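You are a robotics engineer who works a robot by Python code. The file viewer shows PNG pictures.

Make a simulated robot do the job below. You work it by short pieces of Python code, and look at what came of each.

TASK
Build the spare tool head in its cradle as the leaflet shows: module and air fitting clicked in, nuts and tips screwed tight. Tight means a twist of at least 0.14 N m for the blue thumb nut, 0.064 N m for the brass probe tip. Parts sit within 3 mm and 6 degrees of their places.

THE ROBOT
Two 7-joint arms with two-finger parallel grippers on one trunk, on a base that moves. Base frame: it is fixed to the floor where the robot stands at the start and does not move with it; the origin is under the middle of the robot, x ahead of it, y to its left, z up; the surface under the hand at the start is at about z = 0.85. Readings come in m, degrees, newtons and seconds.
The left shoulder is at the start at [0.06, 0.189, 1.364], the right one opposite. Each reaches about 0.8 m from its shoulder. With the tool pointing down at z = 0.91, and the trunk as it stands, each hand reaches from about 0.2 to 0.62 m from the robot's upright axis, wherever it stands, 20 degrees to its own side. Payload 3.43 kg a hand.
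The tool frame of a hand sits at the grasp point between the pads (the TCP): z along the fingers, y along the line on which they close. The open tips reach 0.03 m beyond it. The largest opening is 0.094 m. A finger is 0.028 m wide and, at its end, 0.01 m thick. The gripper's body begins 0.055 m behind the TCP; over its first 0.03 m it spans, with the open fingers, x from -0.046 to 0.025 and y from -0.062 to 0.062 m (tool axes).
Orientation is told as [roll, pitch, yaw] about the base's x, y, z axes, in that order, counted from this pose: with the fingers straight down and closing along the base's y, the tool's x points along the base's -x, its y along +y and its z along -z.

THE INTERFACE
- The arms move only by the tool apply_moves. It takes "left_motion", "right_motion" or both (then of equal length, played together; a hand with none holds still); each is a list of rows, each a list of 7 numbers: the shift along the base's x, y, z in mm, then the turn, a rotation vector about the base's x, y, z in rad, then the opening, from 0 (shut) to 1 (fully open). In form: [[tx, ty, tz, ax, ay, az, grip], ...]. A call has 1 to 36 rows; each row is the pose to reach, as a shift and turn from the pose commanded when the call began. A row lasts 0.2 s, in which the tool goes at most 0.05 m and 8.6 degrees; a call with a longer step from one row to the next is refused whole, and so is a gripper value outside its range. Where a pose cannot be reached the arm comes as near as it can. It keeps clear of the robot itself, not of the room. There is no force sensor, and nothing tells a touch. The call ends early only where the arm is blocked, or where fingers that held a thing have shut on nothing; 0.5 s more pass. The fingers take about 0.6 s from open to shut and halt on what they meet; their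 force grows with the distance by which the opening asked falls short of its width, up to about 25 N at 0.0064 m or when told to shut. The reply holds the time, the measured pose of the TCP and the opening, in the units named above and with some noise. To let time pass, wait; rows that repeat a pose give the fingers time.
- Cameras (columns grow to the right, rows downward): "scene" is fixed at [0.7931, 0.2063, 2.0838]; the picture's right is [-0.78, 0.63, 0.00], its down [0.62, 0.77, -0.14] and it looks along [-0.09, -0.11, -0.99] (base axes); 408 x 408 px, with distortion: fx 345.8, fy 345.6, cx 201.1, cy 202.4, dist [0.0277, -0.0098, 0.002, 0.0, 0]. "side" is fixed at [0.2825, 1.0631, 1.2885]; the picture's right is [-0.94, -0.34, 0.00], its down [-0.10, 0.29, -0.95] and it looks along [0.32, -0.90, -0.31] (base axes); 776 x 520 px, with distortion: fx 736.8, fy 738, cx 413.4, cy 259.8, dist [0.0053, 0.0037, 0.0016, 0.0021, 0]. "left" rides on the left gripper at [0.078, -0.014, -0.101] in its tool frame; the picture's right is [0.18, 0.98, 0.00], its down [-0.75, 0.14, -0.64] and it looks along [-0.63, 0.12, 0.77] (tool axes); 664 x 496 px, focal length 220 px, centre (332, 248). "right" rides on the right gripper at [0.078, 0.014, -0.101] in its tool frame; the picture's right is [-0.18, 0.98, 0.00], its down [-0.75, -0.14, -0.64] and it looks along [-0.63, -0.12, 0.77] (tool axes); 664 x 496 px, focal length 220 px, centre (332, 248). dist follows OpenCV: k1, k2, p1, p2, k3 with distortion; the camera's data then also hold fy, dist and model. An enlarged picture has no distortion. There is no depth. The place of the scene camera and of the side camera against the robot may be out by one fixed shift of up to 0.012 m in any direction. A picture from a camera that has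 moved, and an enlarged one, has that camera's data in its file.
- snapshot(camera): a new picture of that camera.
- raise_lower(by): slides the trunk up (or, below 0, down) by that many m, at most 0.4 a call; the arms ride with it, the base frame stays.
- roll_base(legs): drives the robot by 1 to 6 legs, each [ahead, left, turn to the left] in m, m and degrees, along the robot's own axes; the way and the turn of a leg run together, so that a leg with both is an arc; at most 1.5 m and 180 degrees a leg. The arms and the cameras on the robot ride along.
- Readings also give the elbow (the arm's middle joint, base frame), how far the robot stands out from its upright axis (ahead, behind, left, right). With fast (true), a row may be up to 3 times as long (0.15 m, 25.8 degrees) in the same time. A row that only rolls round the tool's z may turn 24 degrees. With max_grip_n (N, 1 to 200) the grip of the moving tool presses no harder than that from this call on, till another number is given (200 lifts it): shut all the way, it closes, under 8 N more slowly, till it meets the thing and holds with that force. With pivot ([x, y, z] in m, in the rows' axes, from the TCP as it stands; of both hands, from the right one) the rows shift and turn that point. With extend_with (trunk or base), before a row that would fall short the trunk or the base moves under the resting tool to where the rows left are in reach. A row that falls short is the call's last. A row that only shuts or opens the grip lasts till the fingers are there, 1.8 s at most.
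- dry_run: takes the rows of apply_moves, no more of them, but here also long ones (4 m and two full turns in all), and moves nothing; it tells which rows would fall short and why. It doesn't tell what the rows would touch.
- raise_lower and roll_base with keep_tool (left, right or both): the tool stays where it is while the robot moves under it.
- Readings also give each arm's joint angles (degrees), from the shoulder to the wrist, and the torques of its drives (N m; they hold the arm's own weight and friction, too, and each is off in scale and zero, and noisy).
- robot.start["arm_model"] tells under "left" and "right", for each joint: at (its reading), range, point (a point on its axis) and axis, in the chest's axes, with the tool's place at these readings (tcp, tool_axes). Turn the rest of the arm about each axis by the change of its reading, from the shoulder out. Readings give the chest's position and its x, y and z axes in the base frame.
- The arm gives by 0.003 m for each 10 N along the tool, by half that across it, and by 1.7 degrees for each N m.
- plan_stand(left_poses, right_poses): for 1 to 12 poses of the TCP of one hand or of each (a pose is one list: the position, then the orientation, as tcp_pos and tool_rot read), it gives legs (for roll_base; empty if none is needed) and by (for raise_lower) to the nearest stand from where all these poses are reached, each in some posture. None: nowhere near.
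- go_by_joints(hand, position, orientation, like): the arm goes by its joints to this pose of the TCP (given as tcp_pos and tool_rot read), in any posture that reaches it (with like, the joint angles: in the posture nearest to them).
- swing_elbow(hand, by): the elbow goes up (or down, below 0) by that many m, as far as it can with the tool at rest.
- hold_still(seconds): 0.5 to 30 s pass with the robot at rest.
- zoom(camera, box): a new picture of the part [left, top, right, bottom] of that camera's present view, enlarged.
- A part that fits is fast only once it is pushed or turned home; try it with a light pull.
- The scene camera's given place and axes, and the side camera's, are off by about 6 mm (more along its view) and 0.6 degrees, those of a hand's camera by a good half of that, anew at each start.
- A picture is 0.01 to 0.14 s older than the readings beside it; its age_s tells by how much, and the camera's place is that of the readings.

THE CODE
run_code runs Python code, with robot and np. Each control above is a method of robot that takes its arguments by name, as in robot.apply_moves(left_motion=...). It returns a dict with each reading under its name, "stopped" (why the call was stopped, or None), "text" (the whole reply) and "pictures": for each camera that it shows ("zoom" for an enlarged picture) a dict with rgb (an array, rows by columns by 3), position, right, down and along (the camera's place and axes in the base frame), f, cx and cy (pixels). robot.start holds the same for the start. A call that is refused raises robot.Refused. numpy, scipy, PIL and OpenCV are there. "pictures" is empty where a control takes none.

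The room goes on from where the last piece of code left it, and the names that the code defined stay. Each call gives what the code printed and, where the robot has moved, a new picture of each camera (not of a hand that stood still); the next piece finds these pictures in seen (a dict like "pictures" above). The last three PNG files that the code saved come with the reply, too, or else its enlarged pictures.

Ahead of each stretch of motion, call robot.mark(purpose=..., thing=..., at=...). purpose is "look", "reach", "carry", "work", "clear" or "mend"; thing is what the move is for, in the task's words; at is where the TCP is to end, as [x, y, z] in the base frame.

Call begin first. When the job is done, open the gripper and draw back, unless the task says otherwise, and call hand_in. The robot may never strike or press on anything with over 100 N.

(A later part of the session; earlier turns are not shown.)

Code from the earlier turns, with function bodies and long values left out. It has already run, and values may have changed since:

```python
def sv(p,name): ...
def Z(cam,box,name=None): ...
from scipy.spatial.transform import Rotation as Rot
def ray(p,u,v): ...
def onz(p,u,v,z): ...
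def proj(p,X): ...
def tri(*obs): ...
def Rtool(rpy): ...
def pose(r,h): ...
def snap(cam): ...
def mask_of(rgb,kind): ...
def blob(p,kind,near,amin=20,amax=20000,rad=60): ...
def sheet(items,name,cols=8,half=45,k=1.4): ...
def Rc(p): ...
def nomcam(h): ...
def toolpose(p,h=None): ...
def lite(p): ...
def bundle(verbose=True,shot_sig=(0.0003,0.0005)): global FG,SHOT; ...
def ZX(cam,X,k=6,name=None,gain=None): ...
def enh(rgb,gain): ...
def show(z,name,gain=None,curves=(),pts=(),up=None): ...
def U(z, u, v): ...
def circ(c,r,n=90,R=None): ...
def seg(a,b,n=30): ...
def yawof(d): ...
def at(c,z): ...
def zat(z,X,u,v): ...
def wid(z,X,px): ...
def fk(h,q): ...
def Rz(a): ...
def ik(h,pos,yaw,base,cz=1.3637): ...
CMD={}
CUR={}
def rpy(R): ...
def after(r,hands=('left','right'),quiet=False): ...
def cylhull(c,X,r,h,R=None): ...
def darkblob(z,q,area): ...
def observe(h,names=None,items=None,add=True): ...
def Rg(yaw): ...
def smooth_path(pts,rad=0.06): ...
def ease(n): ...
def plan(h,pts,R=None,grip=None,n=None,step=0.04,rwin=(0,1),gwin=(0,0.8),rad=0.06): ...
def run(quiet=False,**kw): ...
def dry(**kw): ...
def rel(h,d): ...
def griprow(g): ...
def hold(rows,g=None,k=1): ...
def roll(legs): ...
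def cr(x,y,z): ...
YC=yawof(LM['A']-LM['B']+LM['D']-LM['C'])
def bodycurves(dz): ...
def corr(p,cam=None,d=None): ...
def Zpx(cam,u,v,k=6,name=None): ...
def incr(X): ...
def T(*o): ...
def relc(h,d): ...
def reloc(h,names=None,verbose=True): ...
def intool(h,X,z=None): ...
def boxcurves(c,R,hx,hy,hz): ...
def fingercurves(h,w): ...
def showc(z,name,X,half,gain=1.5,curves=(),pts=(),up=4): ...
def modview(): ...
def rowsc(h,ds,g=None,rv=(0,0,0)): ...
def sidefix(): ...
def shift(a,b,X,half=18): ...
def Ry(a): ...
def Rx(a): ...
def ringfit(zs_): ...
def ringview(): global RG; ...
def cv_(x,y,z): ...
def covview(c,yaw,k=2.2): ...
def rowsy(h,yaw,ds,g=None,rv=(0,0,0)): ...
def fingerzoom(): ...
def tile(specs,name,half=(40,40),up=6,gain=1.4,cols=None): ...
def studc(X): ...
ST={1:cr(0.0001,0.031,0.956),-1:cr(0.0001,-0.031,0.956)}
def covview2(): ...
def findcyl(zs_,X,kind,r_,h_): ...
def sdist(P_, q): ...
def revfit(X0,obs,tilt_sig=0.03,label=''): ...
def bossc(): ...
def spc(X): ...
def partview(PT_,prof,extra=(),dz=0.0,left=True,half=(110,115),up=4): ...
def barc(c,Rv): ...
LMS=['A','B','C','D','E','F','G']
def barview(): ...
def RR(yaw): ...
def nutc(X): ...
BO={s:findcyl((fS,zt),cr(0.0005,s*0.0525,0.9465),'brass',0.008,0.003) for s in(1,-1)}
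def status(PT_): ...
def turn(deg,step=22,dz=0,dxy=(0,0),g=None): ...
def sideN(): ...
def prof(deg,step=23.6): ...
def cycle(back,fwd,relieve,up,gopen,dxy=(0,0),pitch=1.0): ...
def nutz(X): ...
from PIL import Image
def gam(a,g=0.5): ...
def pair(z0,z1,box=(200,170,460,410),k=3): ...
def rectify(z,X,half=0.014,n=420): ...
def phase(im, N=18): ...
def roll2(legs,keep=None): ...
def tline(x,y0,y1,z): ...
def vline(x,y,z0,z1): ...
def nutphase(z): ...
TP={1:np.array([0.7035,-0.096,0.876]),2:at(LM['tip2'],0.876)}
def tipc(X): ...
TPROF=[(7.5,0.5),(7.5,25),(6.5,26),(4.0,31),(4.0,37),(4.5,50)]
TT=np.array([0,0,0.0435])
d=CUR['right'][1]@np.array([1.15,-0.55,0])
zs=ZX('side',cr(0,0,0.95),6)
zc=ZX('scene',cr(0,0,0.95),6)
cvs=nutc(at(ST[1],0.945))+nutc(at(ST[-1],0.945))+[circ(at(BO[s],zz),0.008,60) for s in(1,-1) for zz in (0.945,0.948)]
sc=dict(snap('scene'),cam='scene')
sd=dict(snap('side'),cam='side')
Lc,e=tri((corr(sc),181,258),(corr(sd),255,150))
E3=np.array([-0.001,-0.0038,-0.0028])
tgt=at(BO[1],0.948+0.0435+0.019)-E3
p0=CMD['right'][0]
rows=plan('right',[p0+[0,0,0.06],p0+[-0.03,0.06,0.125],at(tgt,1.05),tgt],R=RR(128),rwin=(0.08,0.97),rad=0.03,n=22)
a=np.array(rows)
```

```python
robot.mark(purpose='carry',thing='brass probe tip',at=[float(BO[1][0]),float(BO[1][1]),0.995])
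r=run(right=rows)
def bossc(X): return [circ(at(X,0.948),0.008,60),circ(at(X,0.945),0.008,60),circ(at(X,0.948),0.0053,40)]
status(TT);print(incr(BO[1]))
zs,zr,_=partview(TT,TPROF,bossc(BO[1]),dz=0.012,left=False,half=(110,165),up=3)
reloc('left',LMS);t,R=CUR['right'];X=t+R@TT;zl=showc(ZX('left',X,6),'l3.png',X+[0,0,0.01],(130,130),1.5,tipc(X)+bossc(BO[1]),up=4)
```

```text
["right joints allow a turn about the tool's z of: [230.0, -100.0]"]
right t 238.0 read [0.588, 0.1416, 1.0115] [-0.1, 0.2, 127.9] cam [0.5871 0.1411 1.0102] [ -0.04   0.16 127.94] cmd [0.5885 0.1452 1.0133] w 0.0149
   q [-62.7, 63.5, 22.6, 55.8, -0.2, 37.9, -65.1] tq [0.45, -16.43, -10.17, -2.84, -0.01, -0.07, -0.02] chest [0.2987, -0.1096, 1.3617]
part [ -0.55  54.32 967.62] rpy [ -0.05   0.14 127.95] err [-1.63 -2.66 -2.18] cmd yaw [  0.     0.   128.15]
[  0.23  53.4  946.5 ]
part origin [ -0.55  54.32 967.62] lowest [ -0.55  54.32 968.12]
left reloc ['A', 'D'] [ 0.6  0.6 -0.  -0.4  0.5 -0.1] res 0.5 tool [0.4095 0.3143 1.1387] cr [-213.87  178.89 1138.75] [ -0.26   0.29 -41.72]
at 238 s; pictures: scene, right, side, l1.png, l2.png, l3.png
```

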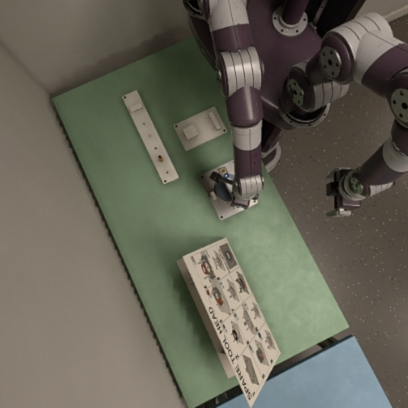

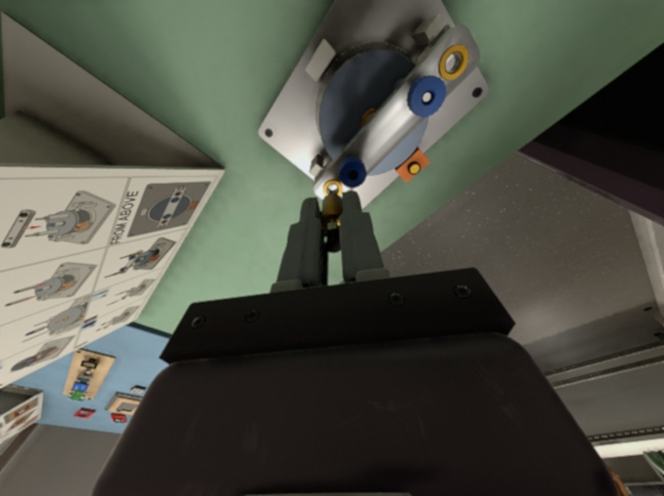

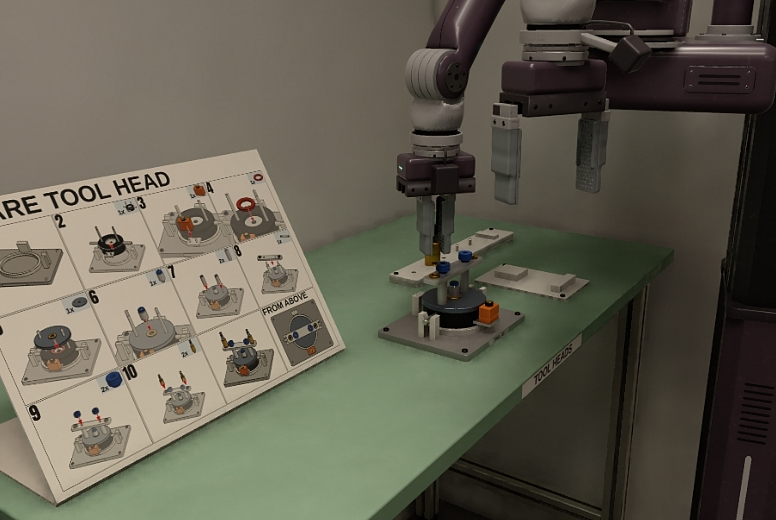

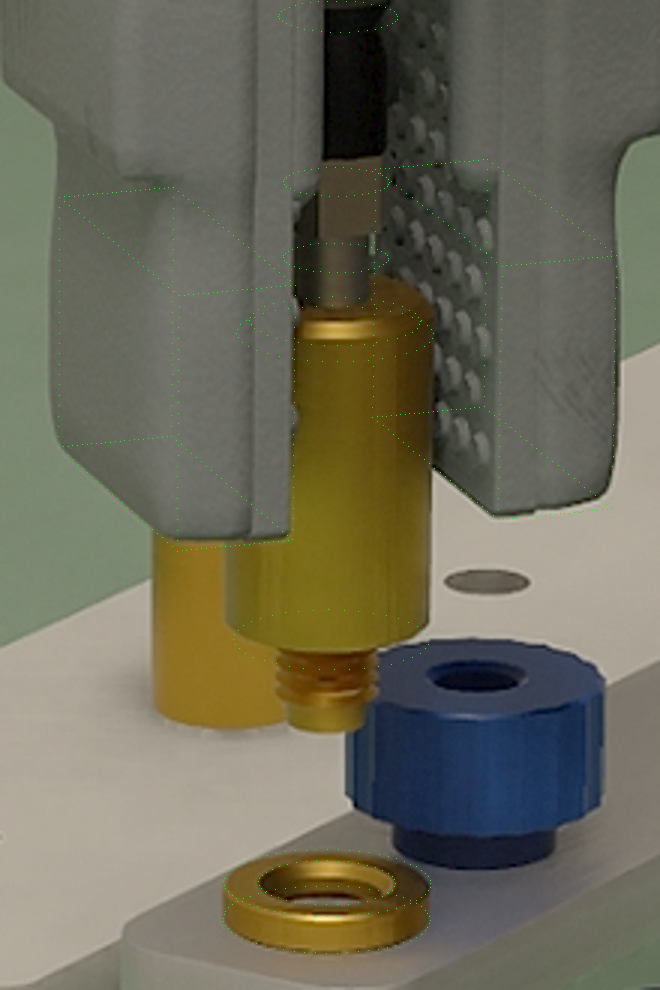

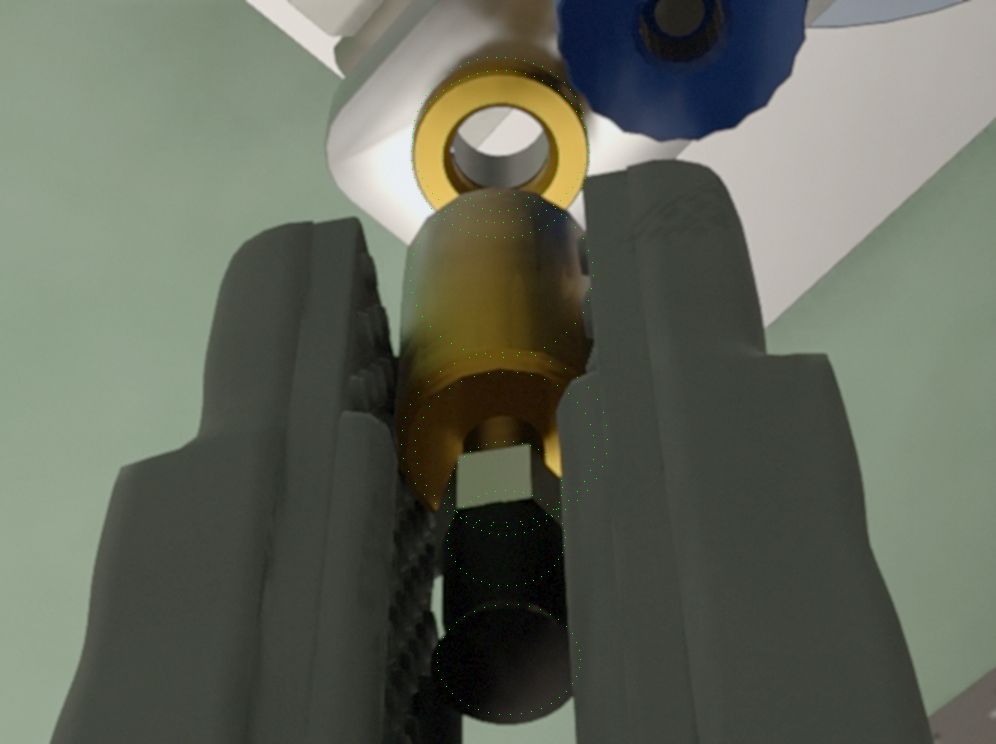

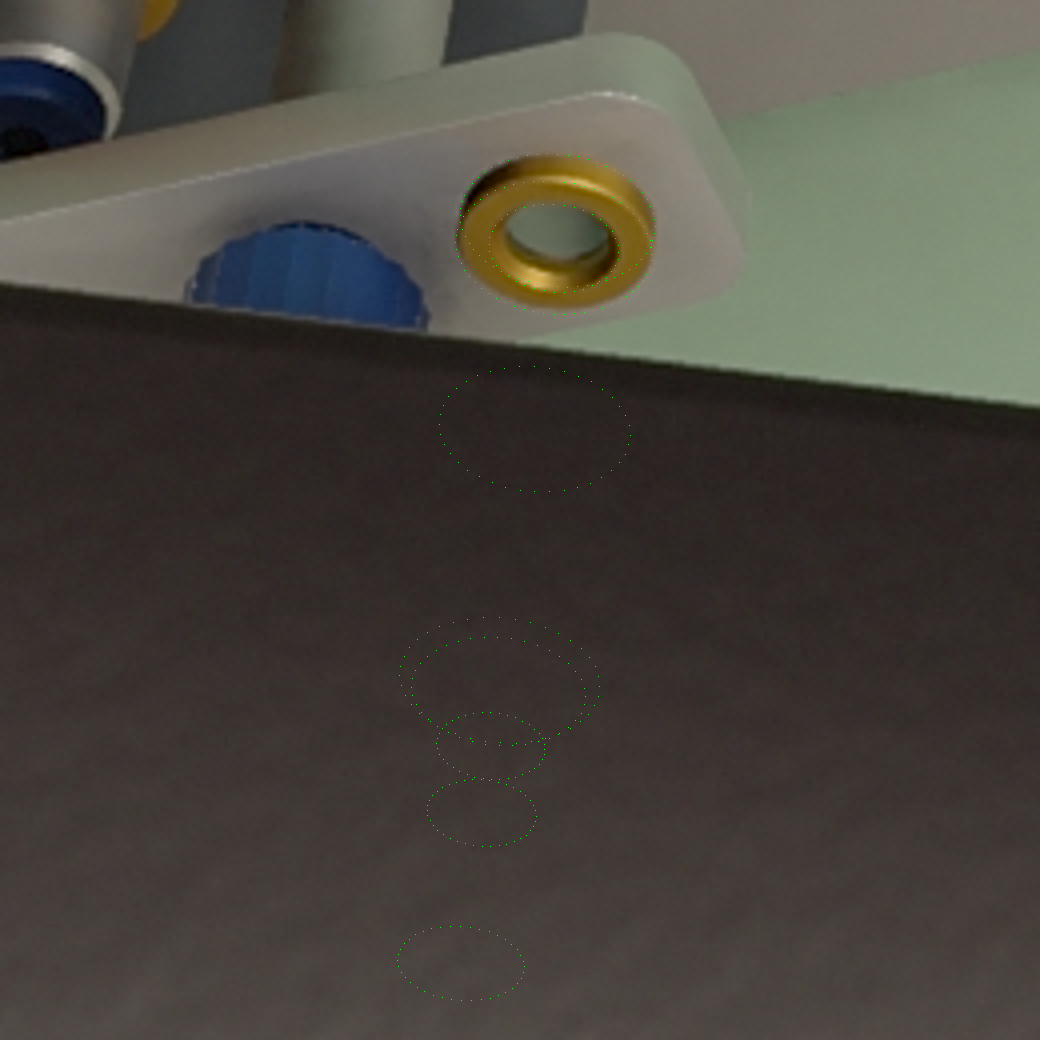

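```python
X,n=revfit(X,[(zs,(7.85,0.5,25),[(226,590),(430,590),(434,335),(328,653)]),(zs,(3.05,-7.5,-4),[(287,710),(367,710)]),(zs,(4.0,38,45),[(387,110)]),
 (zr,(4.65,50,50),[(507,723),(432,665),(455,706),(560,703)]),(zr,(7.85,0.5,25),[(403,270),(396,400),(497,188)])],label='tip')
print(incr(BO[1]))
```

```text
tip origin cr [  0.1   53.89 968.86] axis lean cr deg [-0.31  0.17] in tool [ 0.79 -0.06 42.26] axis tool [-0.0036  0.0002 -1.    ] res [-0.1 -0.1 -0.  -0.  -0.   0.3  0.1  0.7 -0.1 -0.3 -0.5  0.3 -0.1  0. ]
[  0.23  53.4  946.5 ]
at 238 s; pictures: none, as the robot has not moved
```

```python
TT1=np.array([0.0007,0,0.0426]);TPROF=[(3.05,-7.5),(7.85,0.5),(7.85,25),(6.8,26),(4.0,31),(4.0,37),(4.65,50)]
r=run(right=rowsc('right',[(0.12,-0.22,-2),(0.25,-0.45,-6.5),(0.25,-0.45,-11),(0.25,-0.45,-14),(0.25,-0.45,-16.5),(0.25,-0.45,-18.3)]))
status(TT1)
zs,zr,_=partview(TT1,TPROF,bossc(BO[1]),dz=0.012,left=False,half=(110,130),up=4)
```

```text
["right joints allow a turn about the tool's z of: [230.0, -100.0]"]
right t 239.4 read [0.5876, 0.1416, 0.9947] [0.0, 0.3, 127.9] cam [0.5862 0.1412 0.9939] [  0.02   0.38 128.  ] cmd [0.5886 0.1447 0.995 ] w 0.0149
   q [-62.7, 66.6, 22.3, 53.8, -0.2, 37.3, -65.1] tq [0.73, -15.16, -9.8, -3.09, 0.08, -0.22, -0.07] chest [0.2985, -0.1096, 1.3617]
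part [ -0.19  53.73 951.04] rpy [ -0.     0.37 127.97] err [-2.06 -2.12 -1.36] cmd yaw [  0.     0.   128.15]
part origin [ -0.19  53.73 951.04] lowest [ -0.15  53.7  943.55]
at 239 s; pictures: scene, right, side, l1.png, l2.png
```

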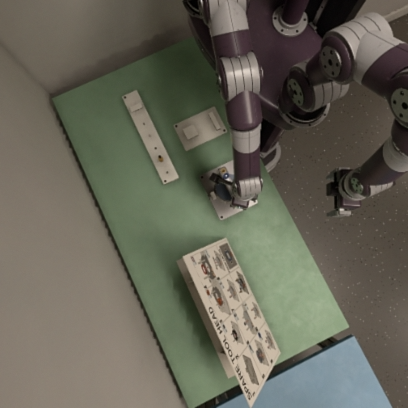

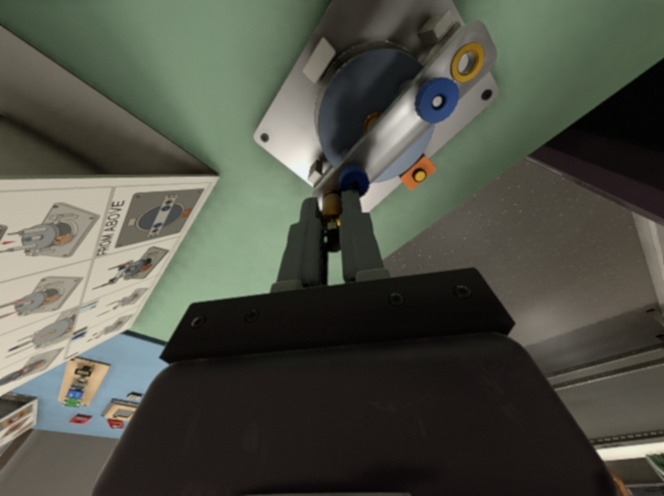

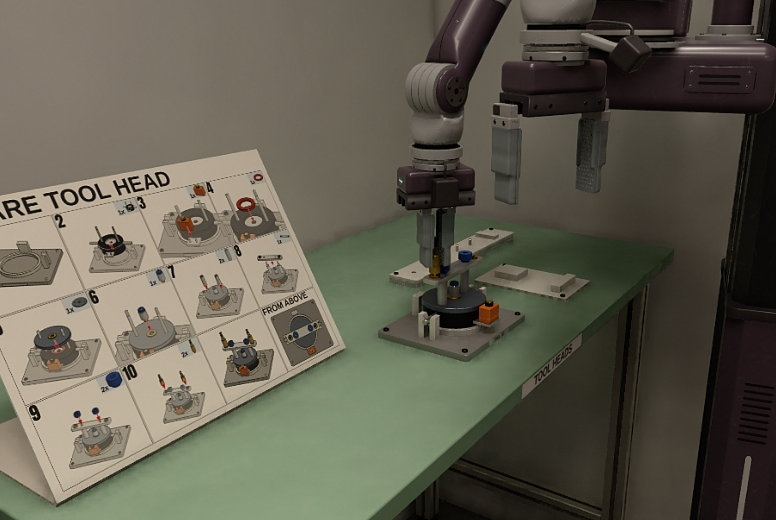

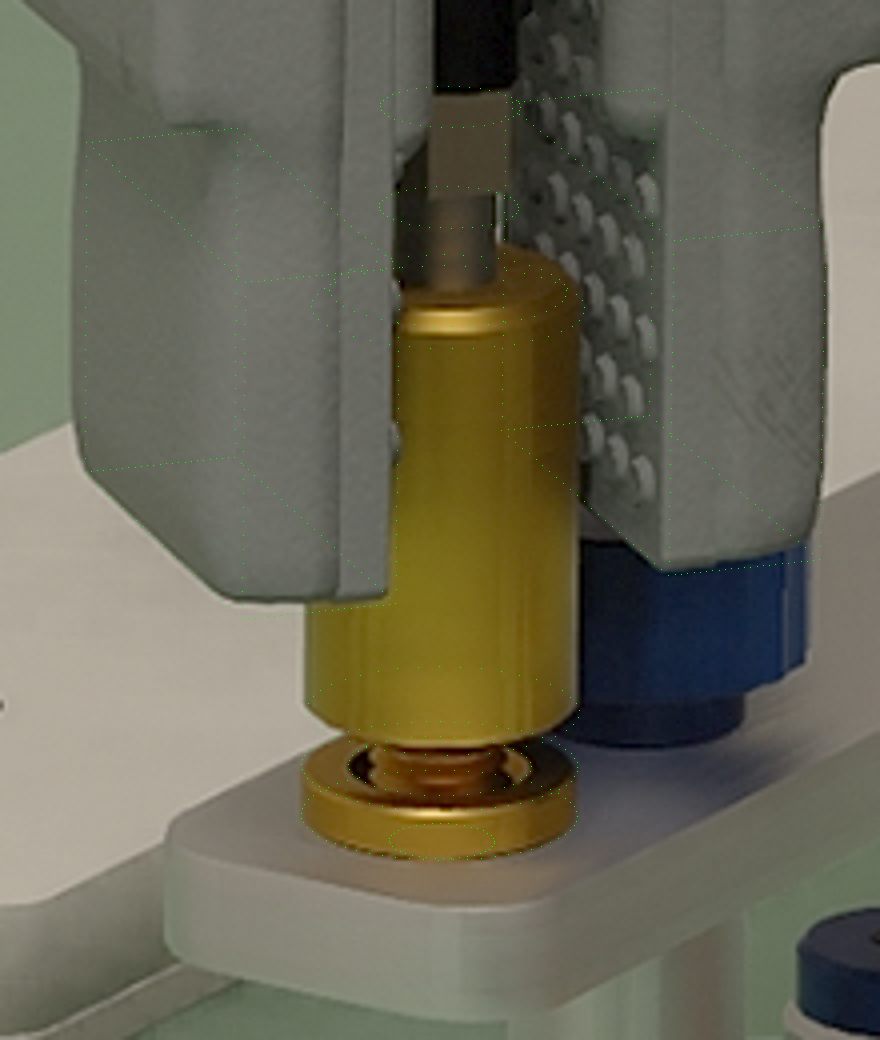

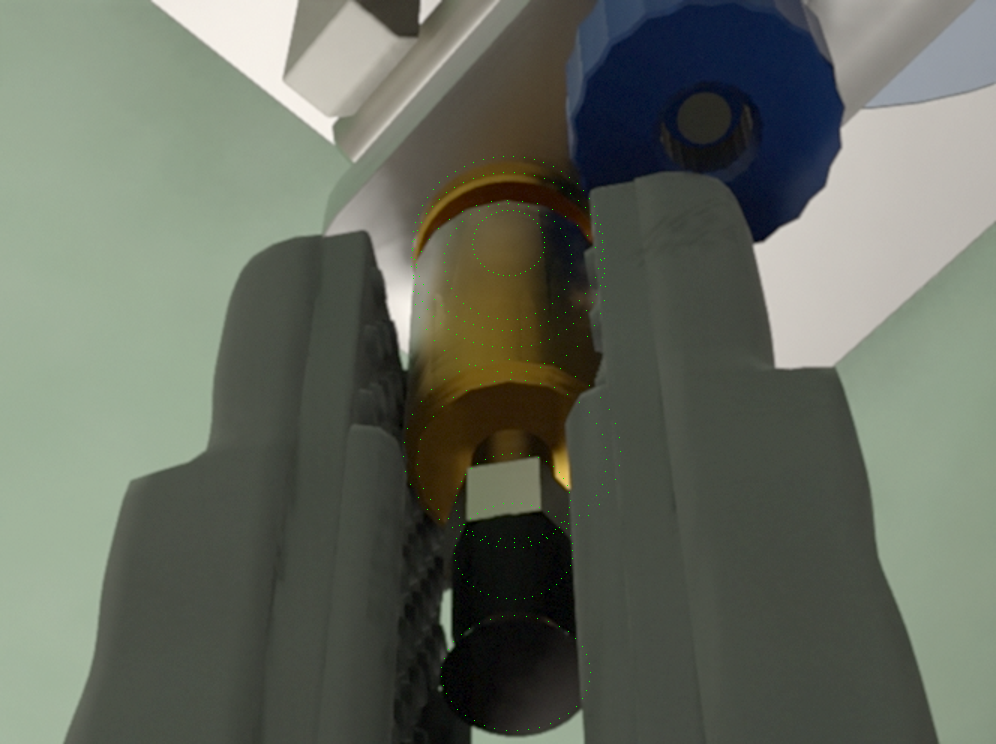

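```python
def turne(deg,e,pre=0,dz=0):
    R=CMD['right'][1];ax=-R[:,2];ew=R@np.array([e[0],e[1],0.]);rows=[[0,0,float(pre),0,0,0,0.]] if pre else []
    for k in prof(deg,22):
        rv=ax*np.radians(deg*k);d=ew-Rot.from_rotvec(rv).apply(ew)
        rows.append([float(d[0]),float(d[1]),float(pre+dz*k),*map(float,rv),0.])
    return rows
def tipview(s,TT_=TT):
    status(TT_);X=at(BO[s],0.948);z=ZX('side',X,6)
    showc(z,'l1.png',X+[0,0,0.012],(110,115),1.5,bossc(BO[s])+fingercurves('right',r['right_grip_width']),up=4)
    t,R=CUR['right'];zr=ZX('right',t+R@np.array([0,0,0.025]),6);show(zr,'l2.png',1.6,tipc(t+R@TT_));return z,zr
robot.mark(purpose='work',thing='brass probe tip',at=[float(BO[1][0]),float(BO[1][1]),0.9915])
r=run(right=turne(-231,(0.5,0),pre=-1.6,dz=-0.2))
zs,zr=tipview(1,TT1)
```

```text
["right joints allow a turn about the tool's z of: [0.0, -330.0]"]
right t 242.4 read [0.5873, 0.1396, 0.9932] [0.0, -0.1, -102.7] cam [0.5885 0.1406 0.992 ] [  -0.07   -0.07 -102.76] cmd [0.5888 0.1438 0.9932] w 0.0149
   q [-62.5, 66.6, 22.5, 53.6, 0.1, 37.3, 165.2] tq [1.07, -14.43, -8.57, -2.41, -0.33, -0.34, -0.06] chest [0.2968, -0.1099, 1.3629]
part [  0.52  53.25 950.29] rpy [  -0.09   -0.09 -102.66] err [-1.16 -3.27 -0.31] cmd yaw [   0.      0.   -102.85]
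at 242 s; pictures: scene, right, side, l1.png, l2.png
```

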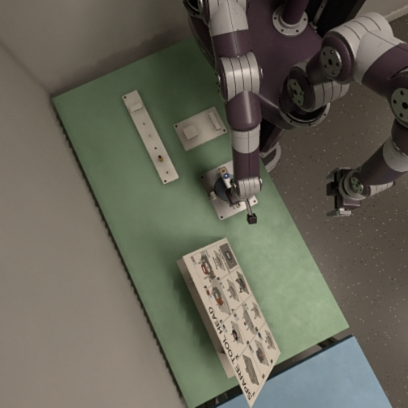

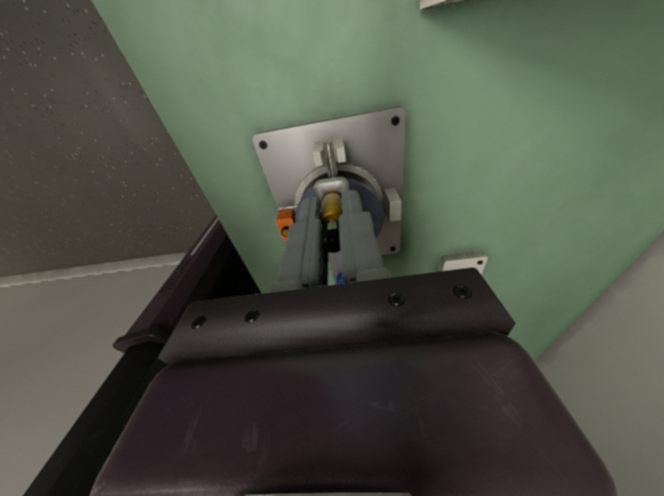

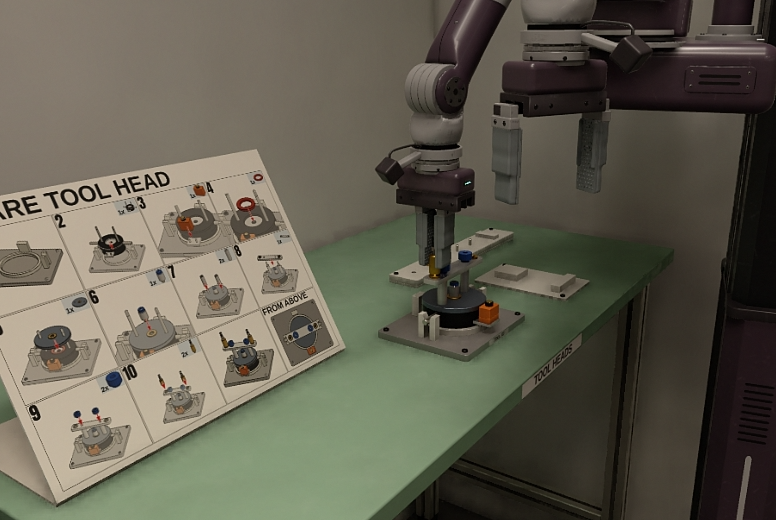

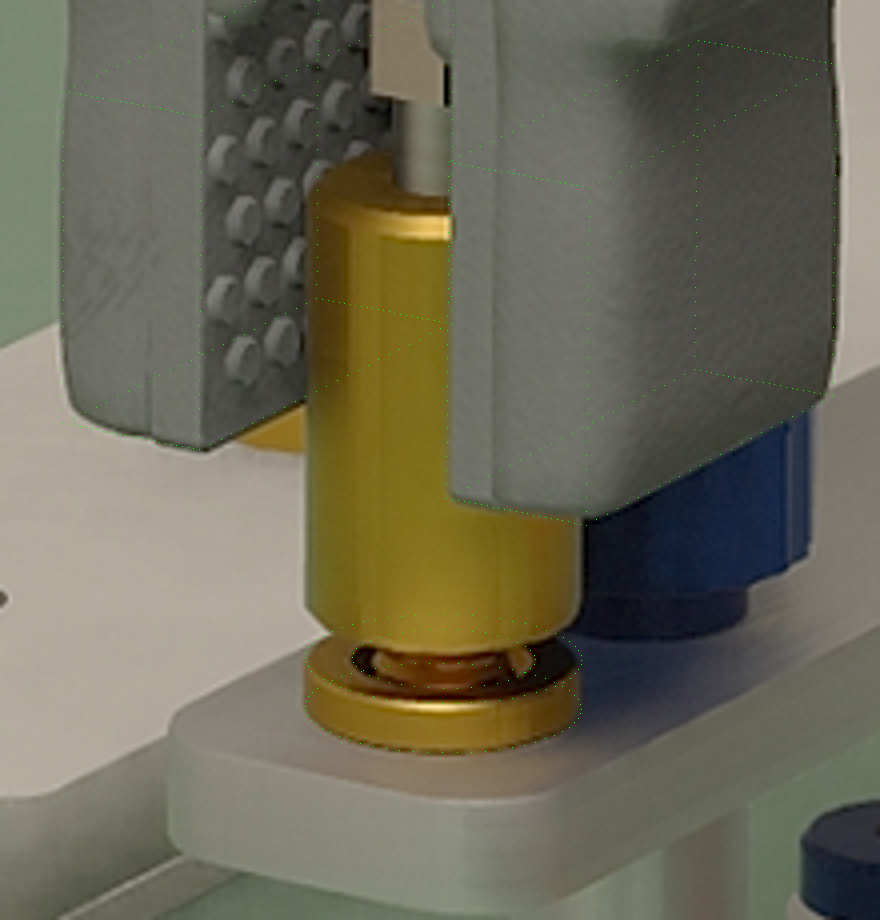

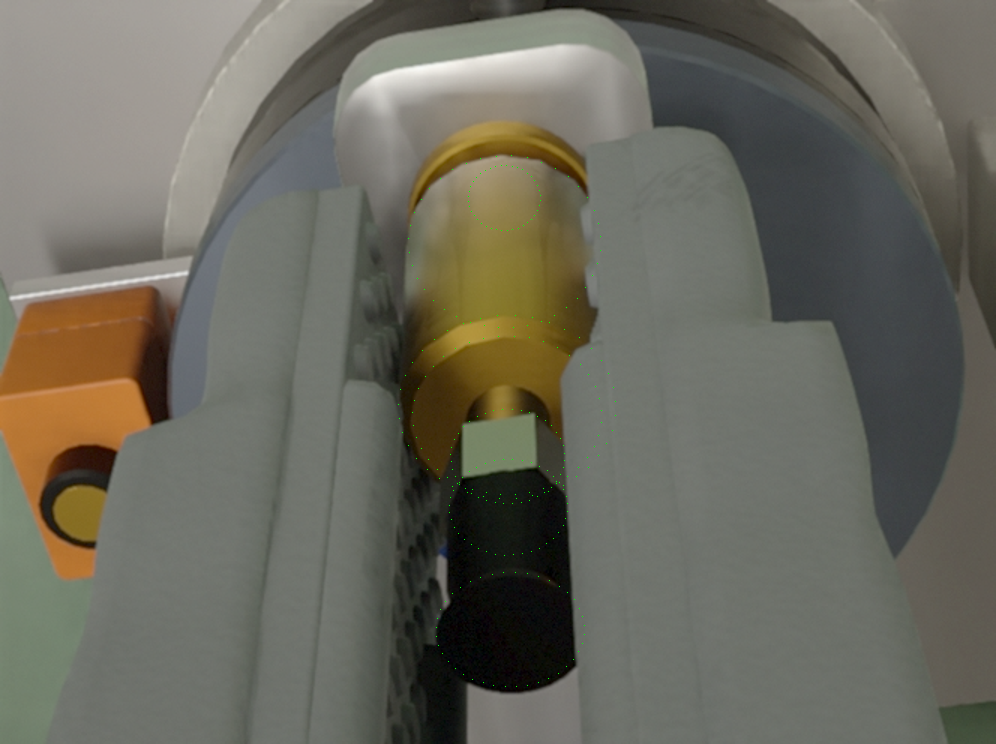

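```python
dxy=(CMD['right'][1]@np.array([0.55,0,0]))[:2]
r=run(right=cycle(332,333,1.6,0.5,0.265,dxy,pitch=1.25))
zs,zr=tipview(1)
```

```text
["right joints allow a turn about the tool's z of: [0.0, -330.0]"]
right t 250.3 read [0.5872, 0.1393, 0.993] [-0.1, -0.2, -104.1] cam [0.5871 0.1407 0.9928] [  -0.06   -0.28 -103.99] cmd [0.5889 0.1443 0.9941] w 0.015
   q [-62.5, 66.7, 22.4, 53.6, 0.0, 37.5, 166.5] tq [0.08, -16.41, -10.17, -3.02, 0.01, -0.24, -0.04] chest [0.299, -0.1106, 1.3624]
part [  0.36  52.11 949.19] rpy [  -0.06   -0.29 -103.94] err [-1.54 -4.04 -1.45] cmd yaw [   0.      0.   -103.85]
at 250 s; pictures: scene, side, l1.png, l2.png
```

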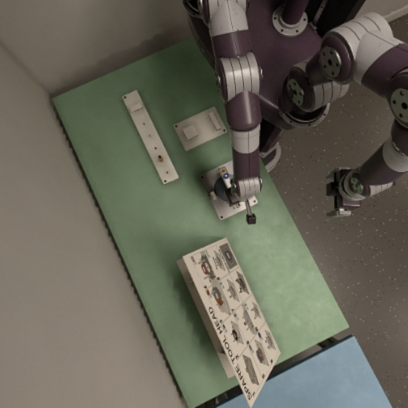

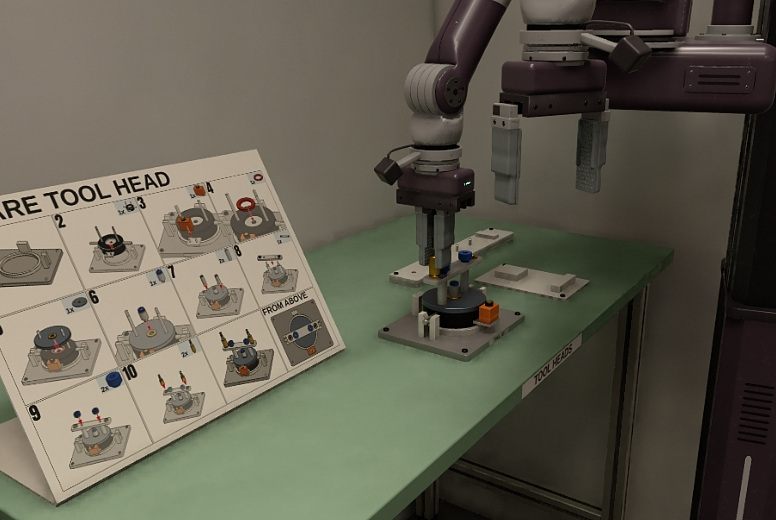

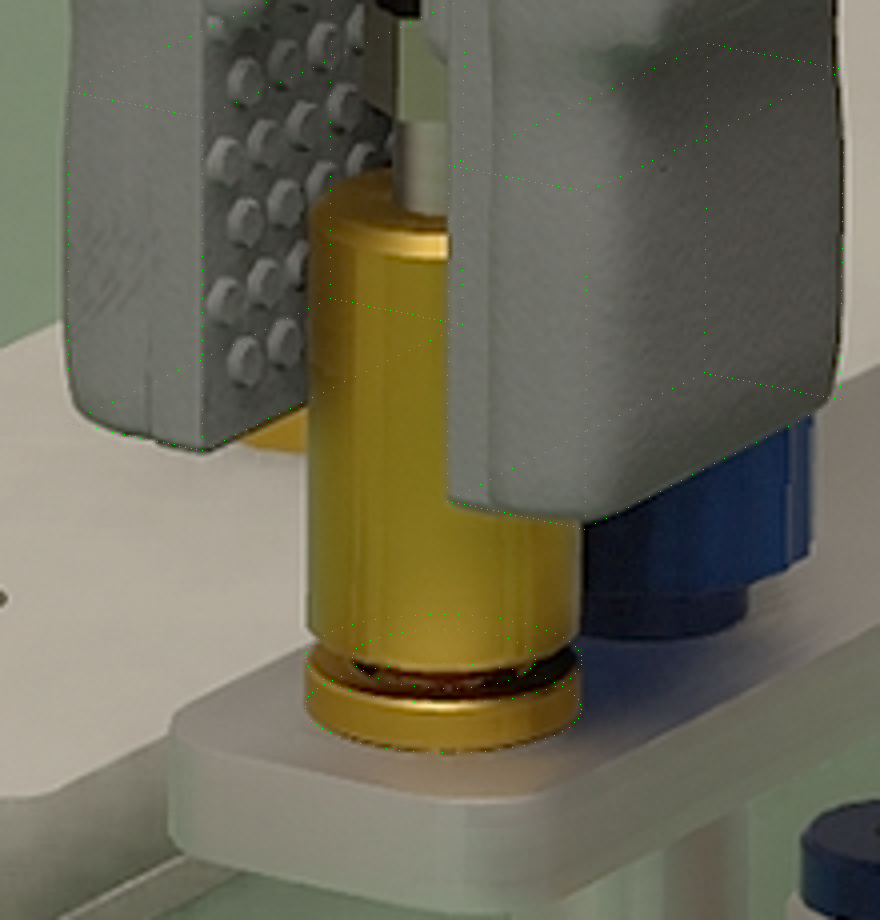

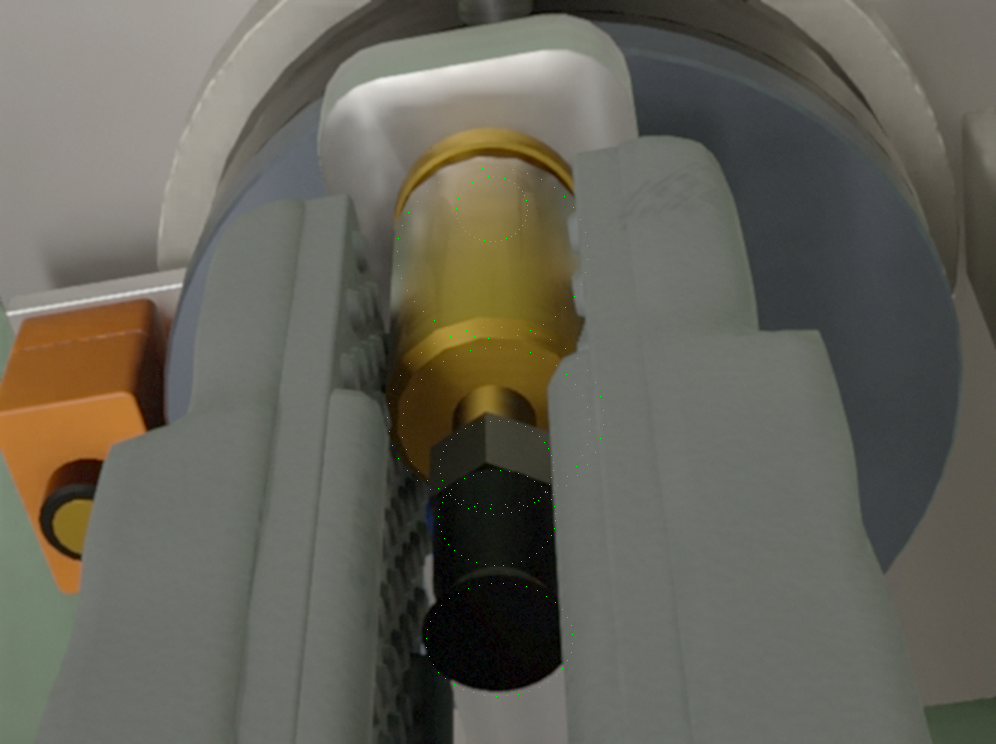

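```python
dxy=(Rz(YC)@np.array([-0.1,0.8,0]))[:2]
r=run(right=cycle(333,333,0,0.25,0.265,dxy,pitch=1.25))
zs,zr=tipview(1)
```

```text
["right joints allow a turn about the tool's z of: [0.0, -330.0]"]
right t 258.1 read [0.5886, 0.1415, 0.9923] [-0.2, 0.0, -104.0] cam [0.5885 0.1419 0.9907] [  -0.12    0.16 -104.03] cmd [0.589  0.1451 0.9932] w 0.015
   q [-62.4, 66.8, 22.3, 53.8, 0.4, 37.0, 166.2] tq [1.39, -15.58, -8.95, -1.88, -0.11, 0.38, -0.04] chest [0.2989, -0.1096, 1.3625]
part [  0.35  53.76 948.26] rpy [  -0.13    0.13 -103.94] err [-1.27 -3.56 -1.47] cmd yaw [   0.      0.   -103.85]
at 258 s; pictures: scene, side, l1.png, l2.png
```

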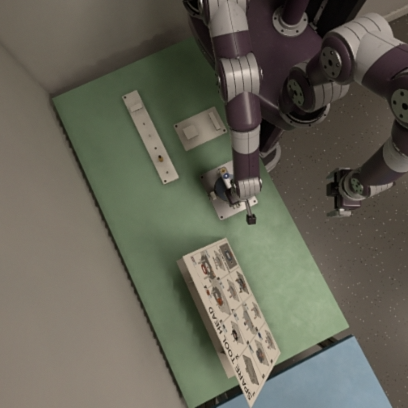

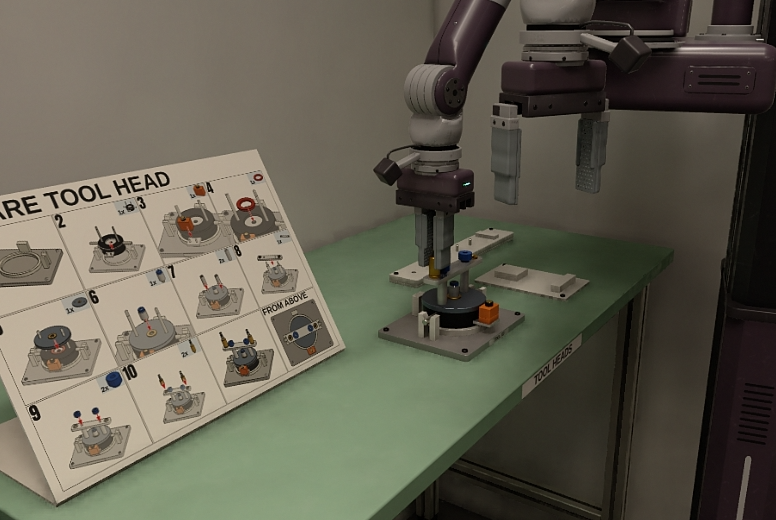

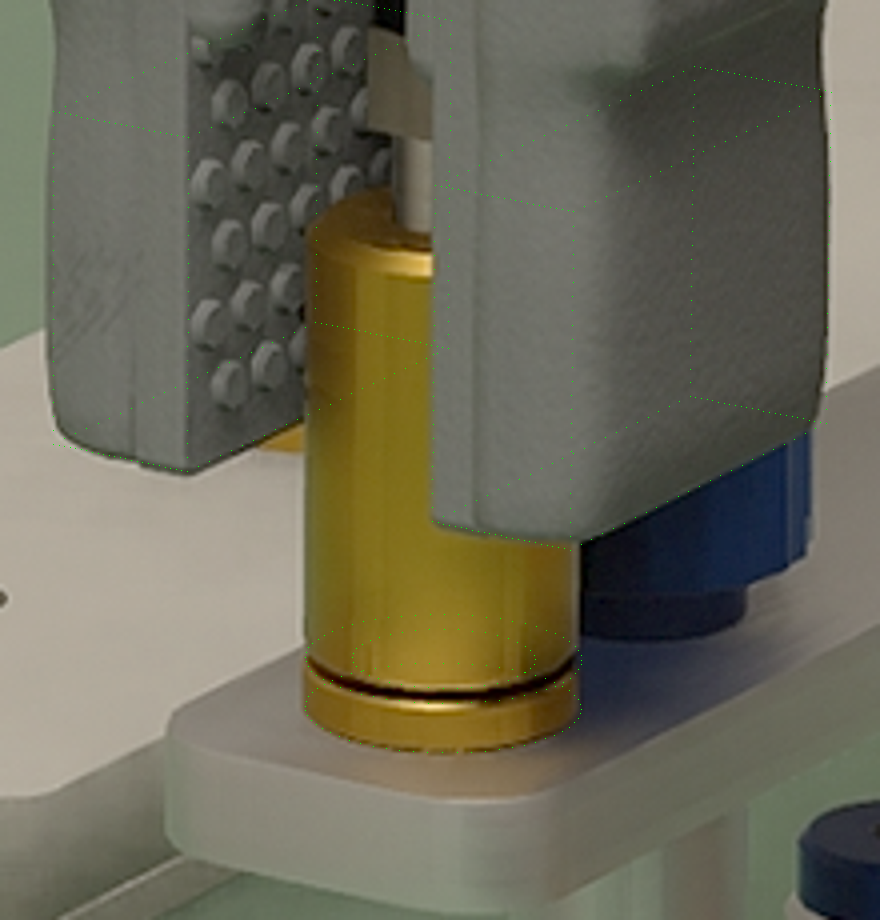

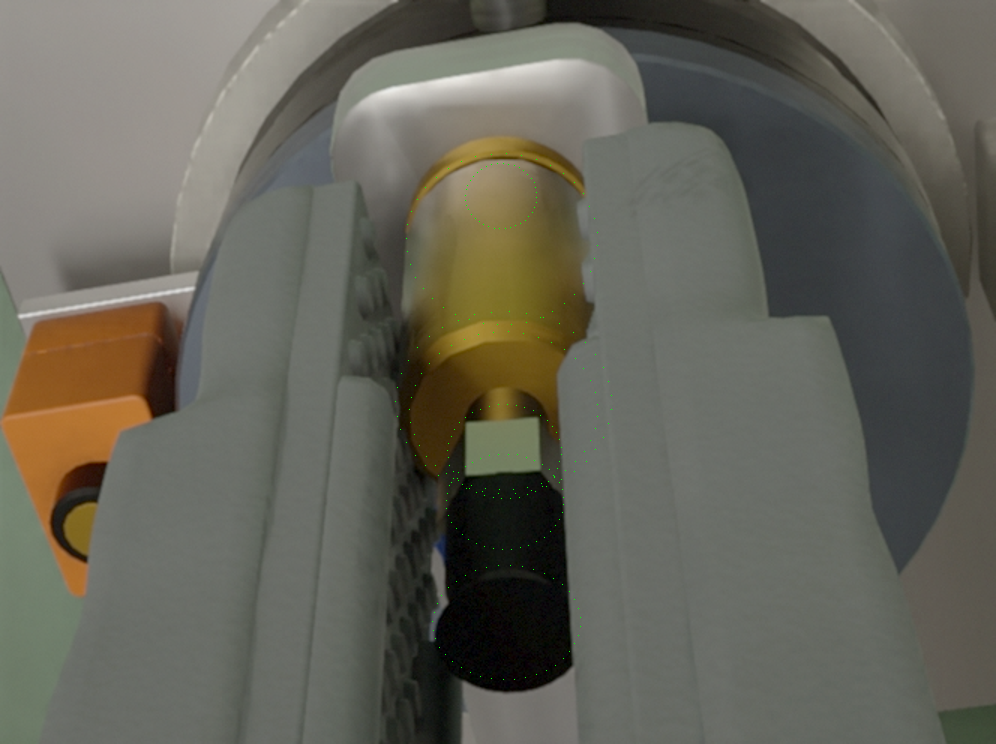

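```python
dxy=(Rz(YC)@np.array([0,-0.25,0]))[:2]
r=run(right=cycle(300,235,0,0.2,0.265,dxy,pitch=0.85),max_grip_n=200)
zs,zr=tipview(1)
def hexview(z):
    t,R=CUR['right'];return rectify(z,at(t+R@np.array([0,0,0.012]),0.948+0.031),half=0.011)
RC=[hexview(zr)]
```

```text
["right joints allow a turn about the tool's z of: [70.0, -270.0]"]
right t 264.7 read [0.5879, 0.1416, 0.9917] [-0.1, -0.2, -38.7] cam [0.5873 0.1403 0.9903] [ -0.07  -0.15 -38.6 ] cmd [0.5889 0.1449 0.9929] w 0.0149
   q [-62.6, 67.0, 22.2, 53.4, -0.2, 37.3, 101.5] tq [1.9, -16.11, -10.75, -3.36, -0.25, -0.07, -0.01] chest [0.2992, -0.1095, 1.3625]
part [  0.7   53.39 947.48] rpy [ -0.04  -0.16 -38.59] err [-1.11 -3.54 -1.9 ] cmd yaw [  0.     0.   -38.85]
at 265 s; pictures: scene, right, side, l1.png, l2.png
```

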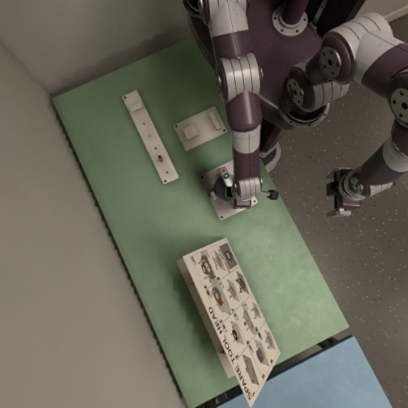

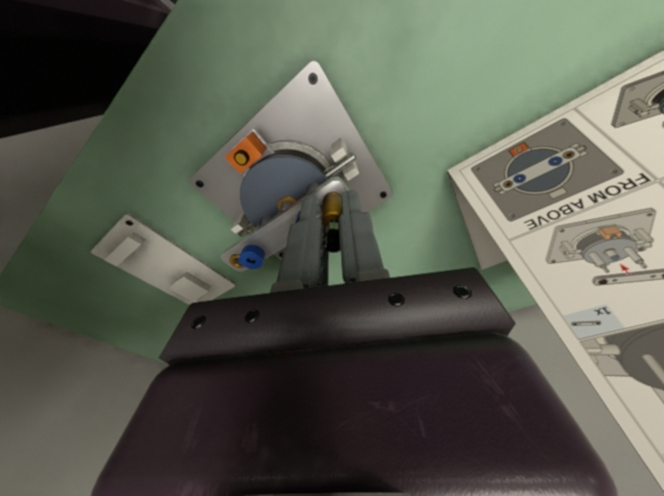

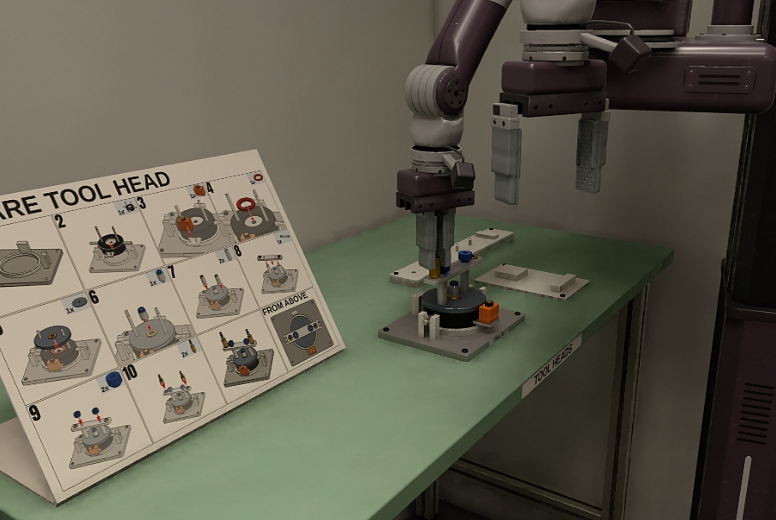

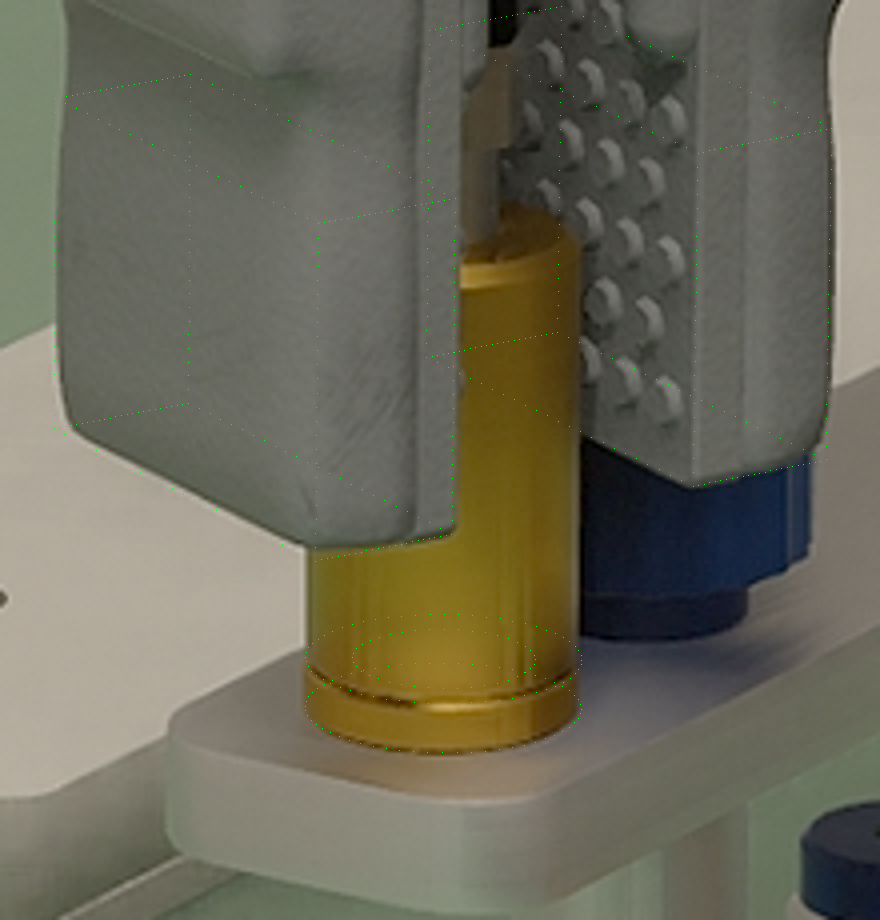

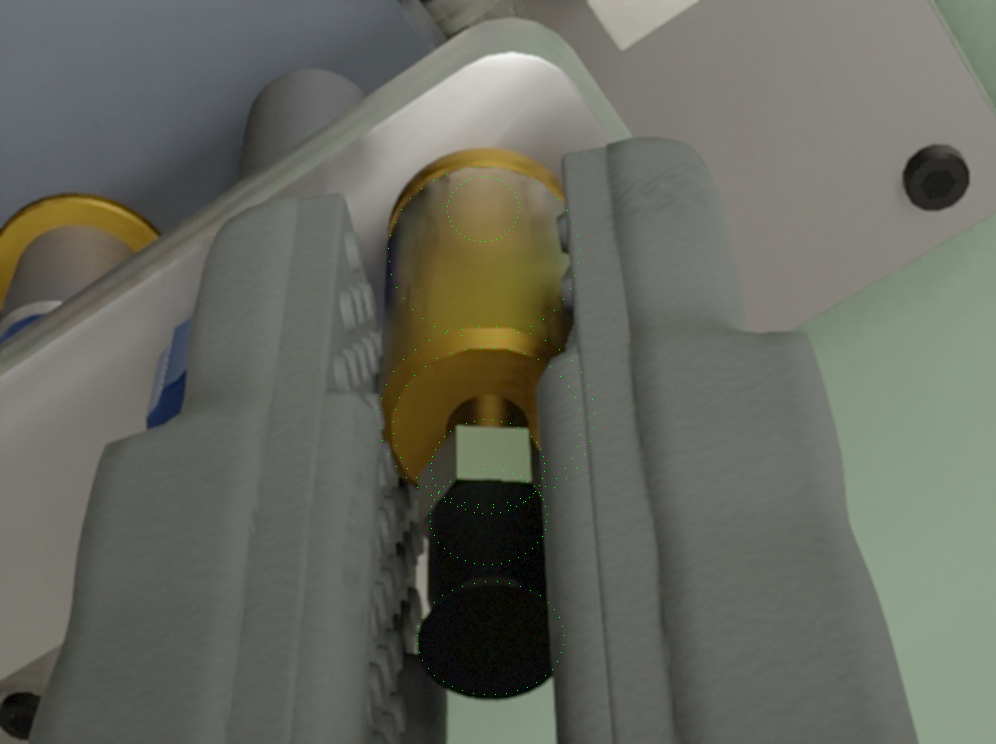

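```python
r=run(right=turn(-30,step=8))
zs,zr=tipview(1)
RC.append(hexview(zr));Image.fromarray(np.hstack(RC[-3:])).save('l3.png')
```

```text
["right joints allow a turn about the tool's z of: [40.0, -300.0]"]
right t 265.9 read [0.5878, 0.1421, 0.9917] [0.0, -0.2, -68.8] cam [0.5875 0.1421 0.9912] [  0.01  -0.19 -68.72] cmd [0.5889 0.1449 0.9929] w 0.015
   q [-62.6, 67.4, 22.0, 53.1, -0.1, 37.7, 131.5] tq [0.25, -14.82, -9.83, -3.03, 0.08, -0.08, 0.08] chest [0.299, -0.1098, 1.3625]
part [  0.15  53.56 947.71] rpy [ -0.02  -0.21 -68.71] err [-1.57 -3.2  -1.67] cmd yaw [  0.     0.   -68.85]
at 266 s; pictures: scene, right, side, l1.png, l2.png, l3.png
```

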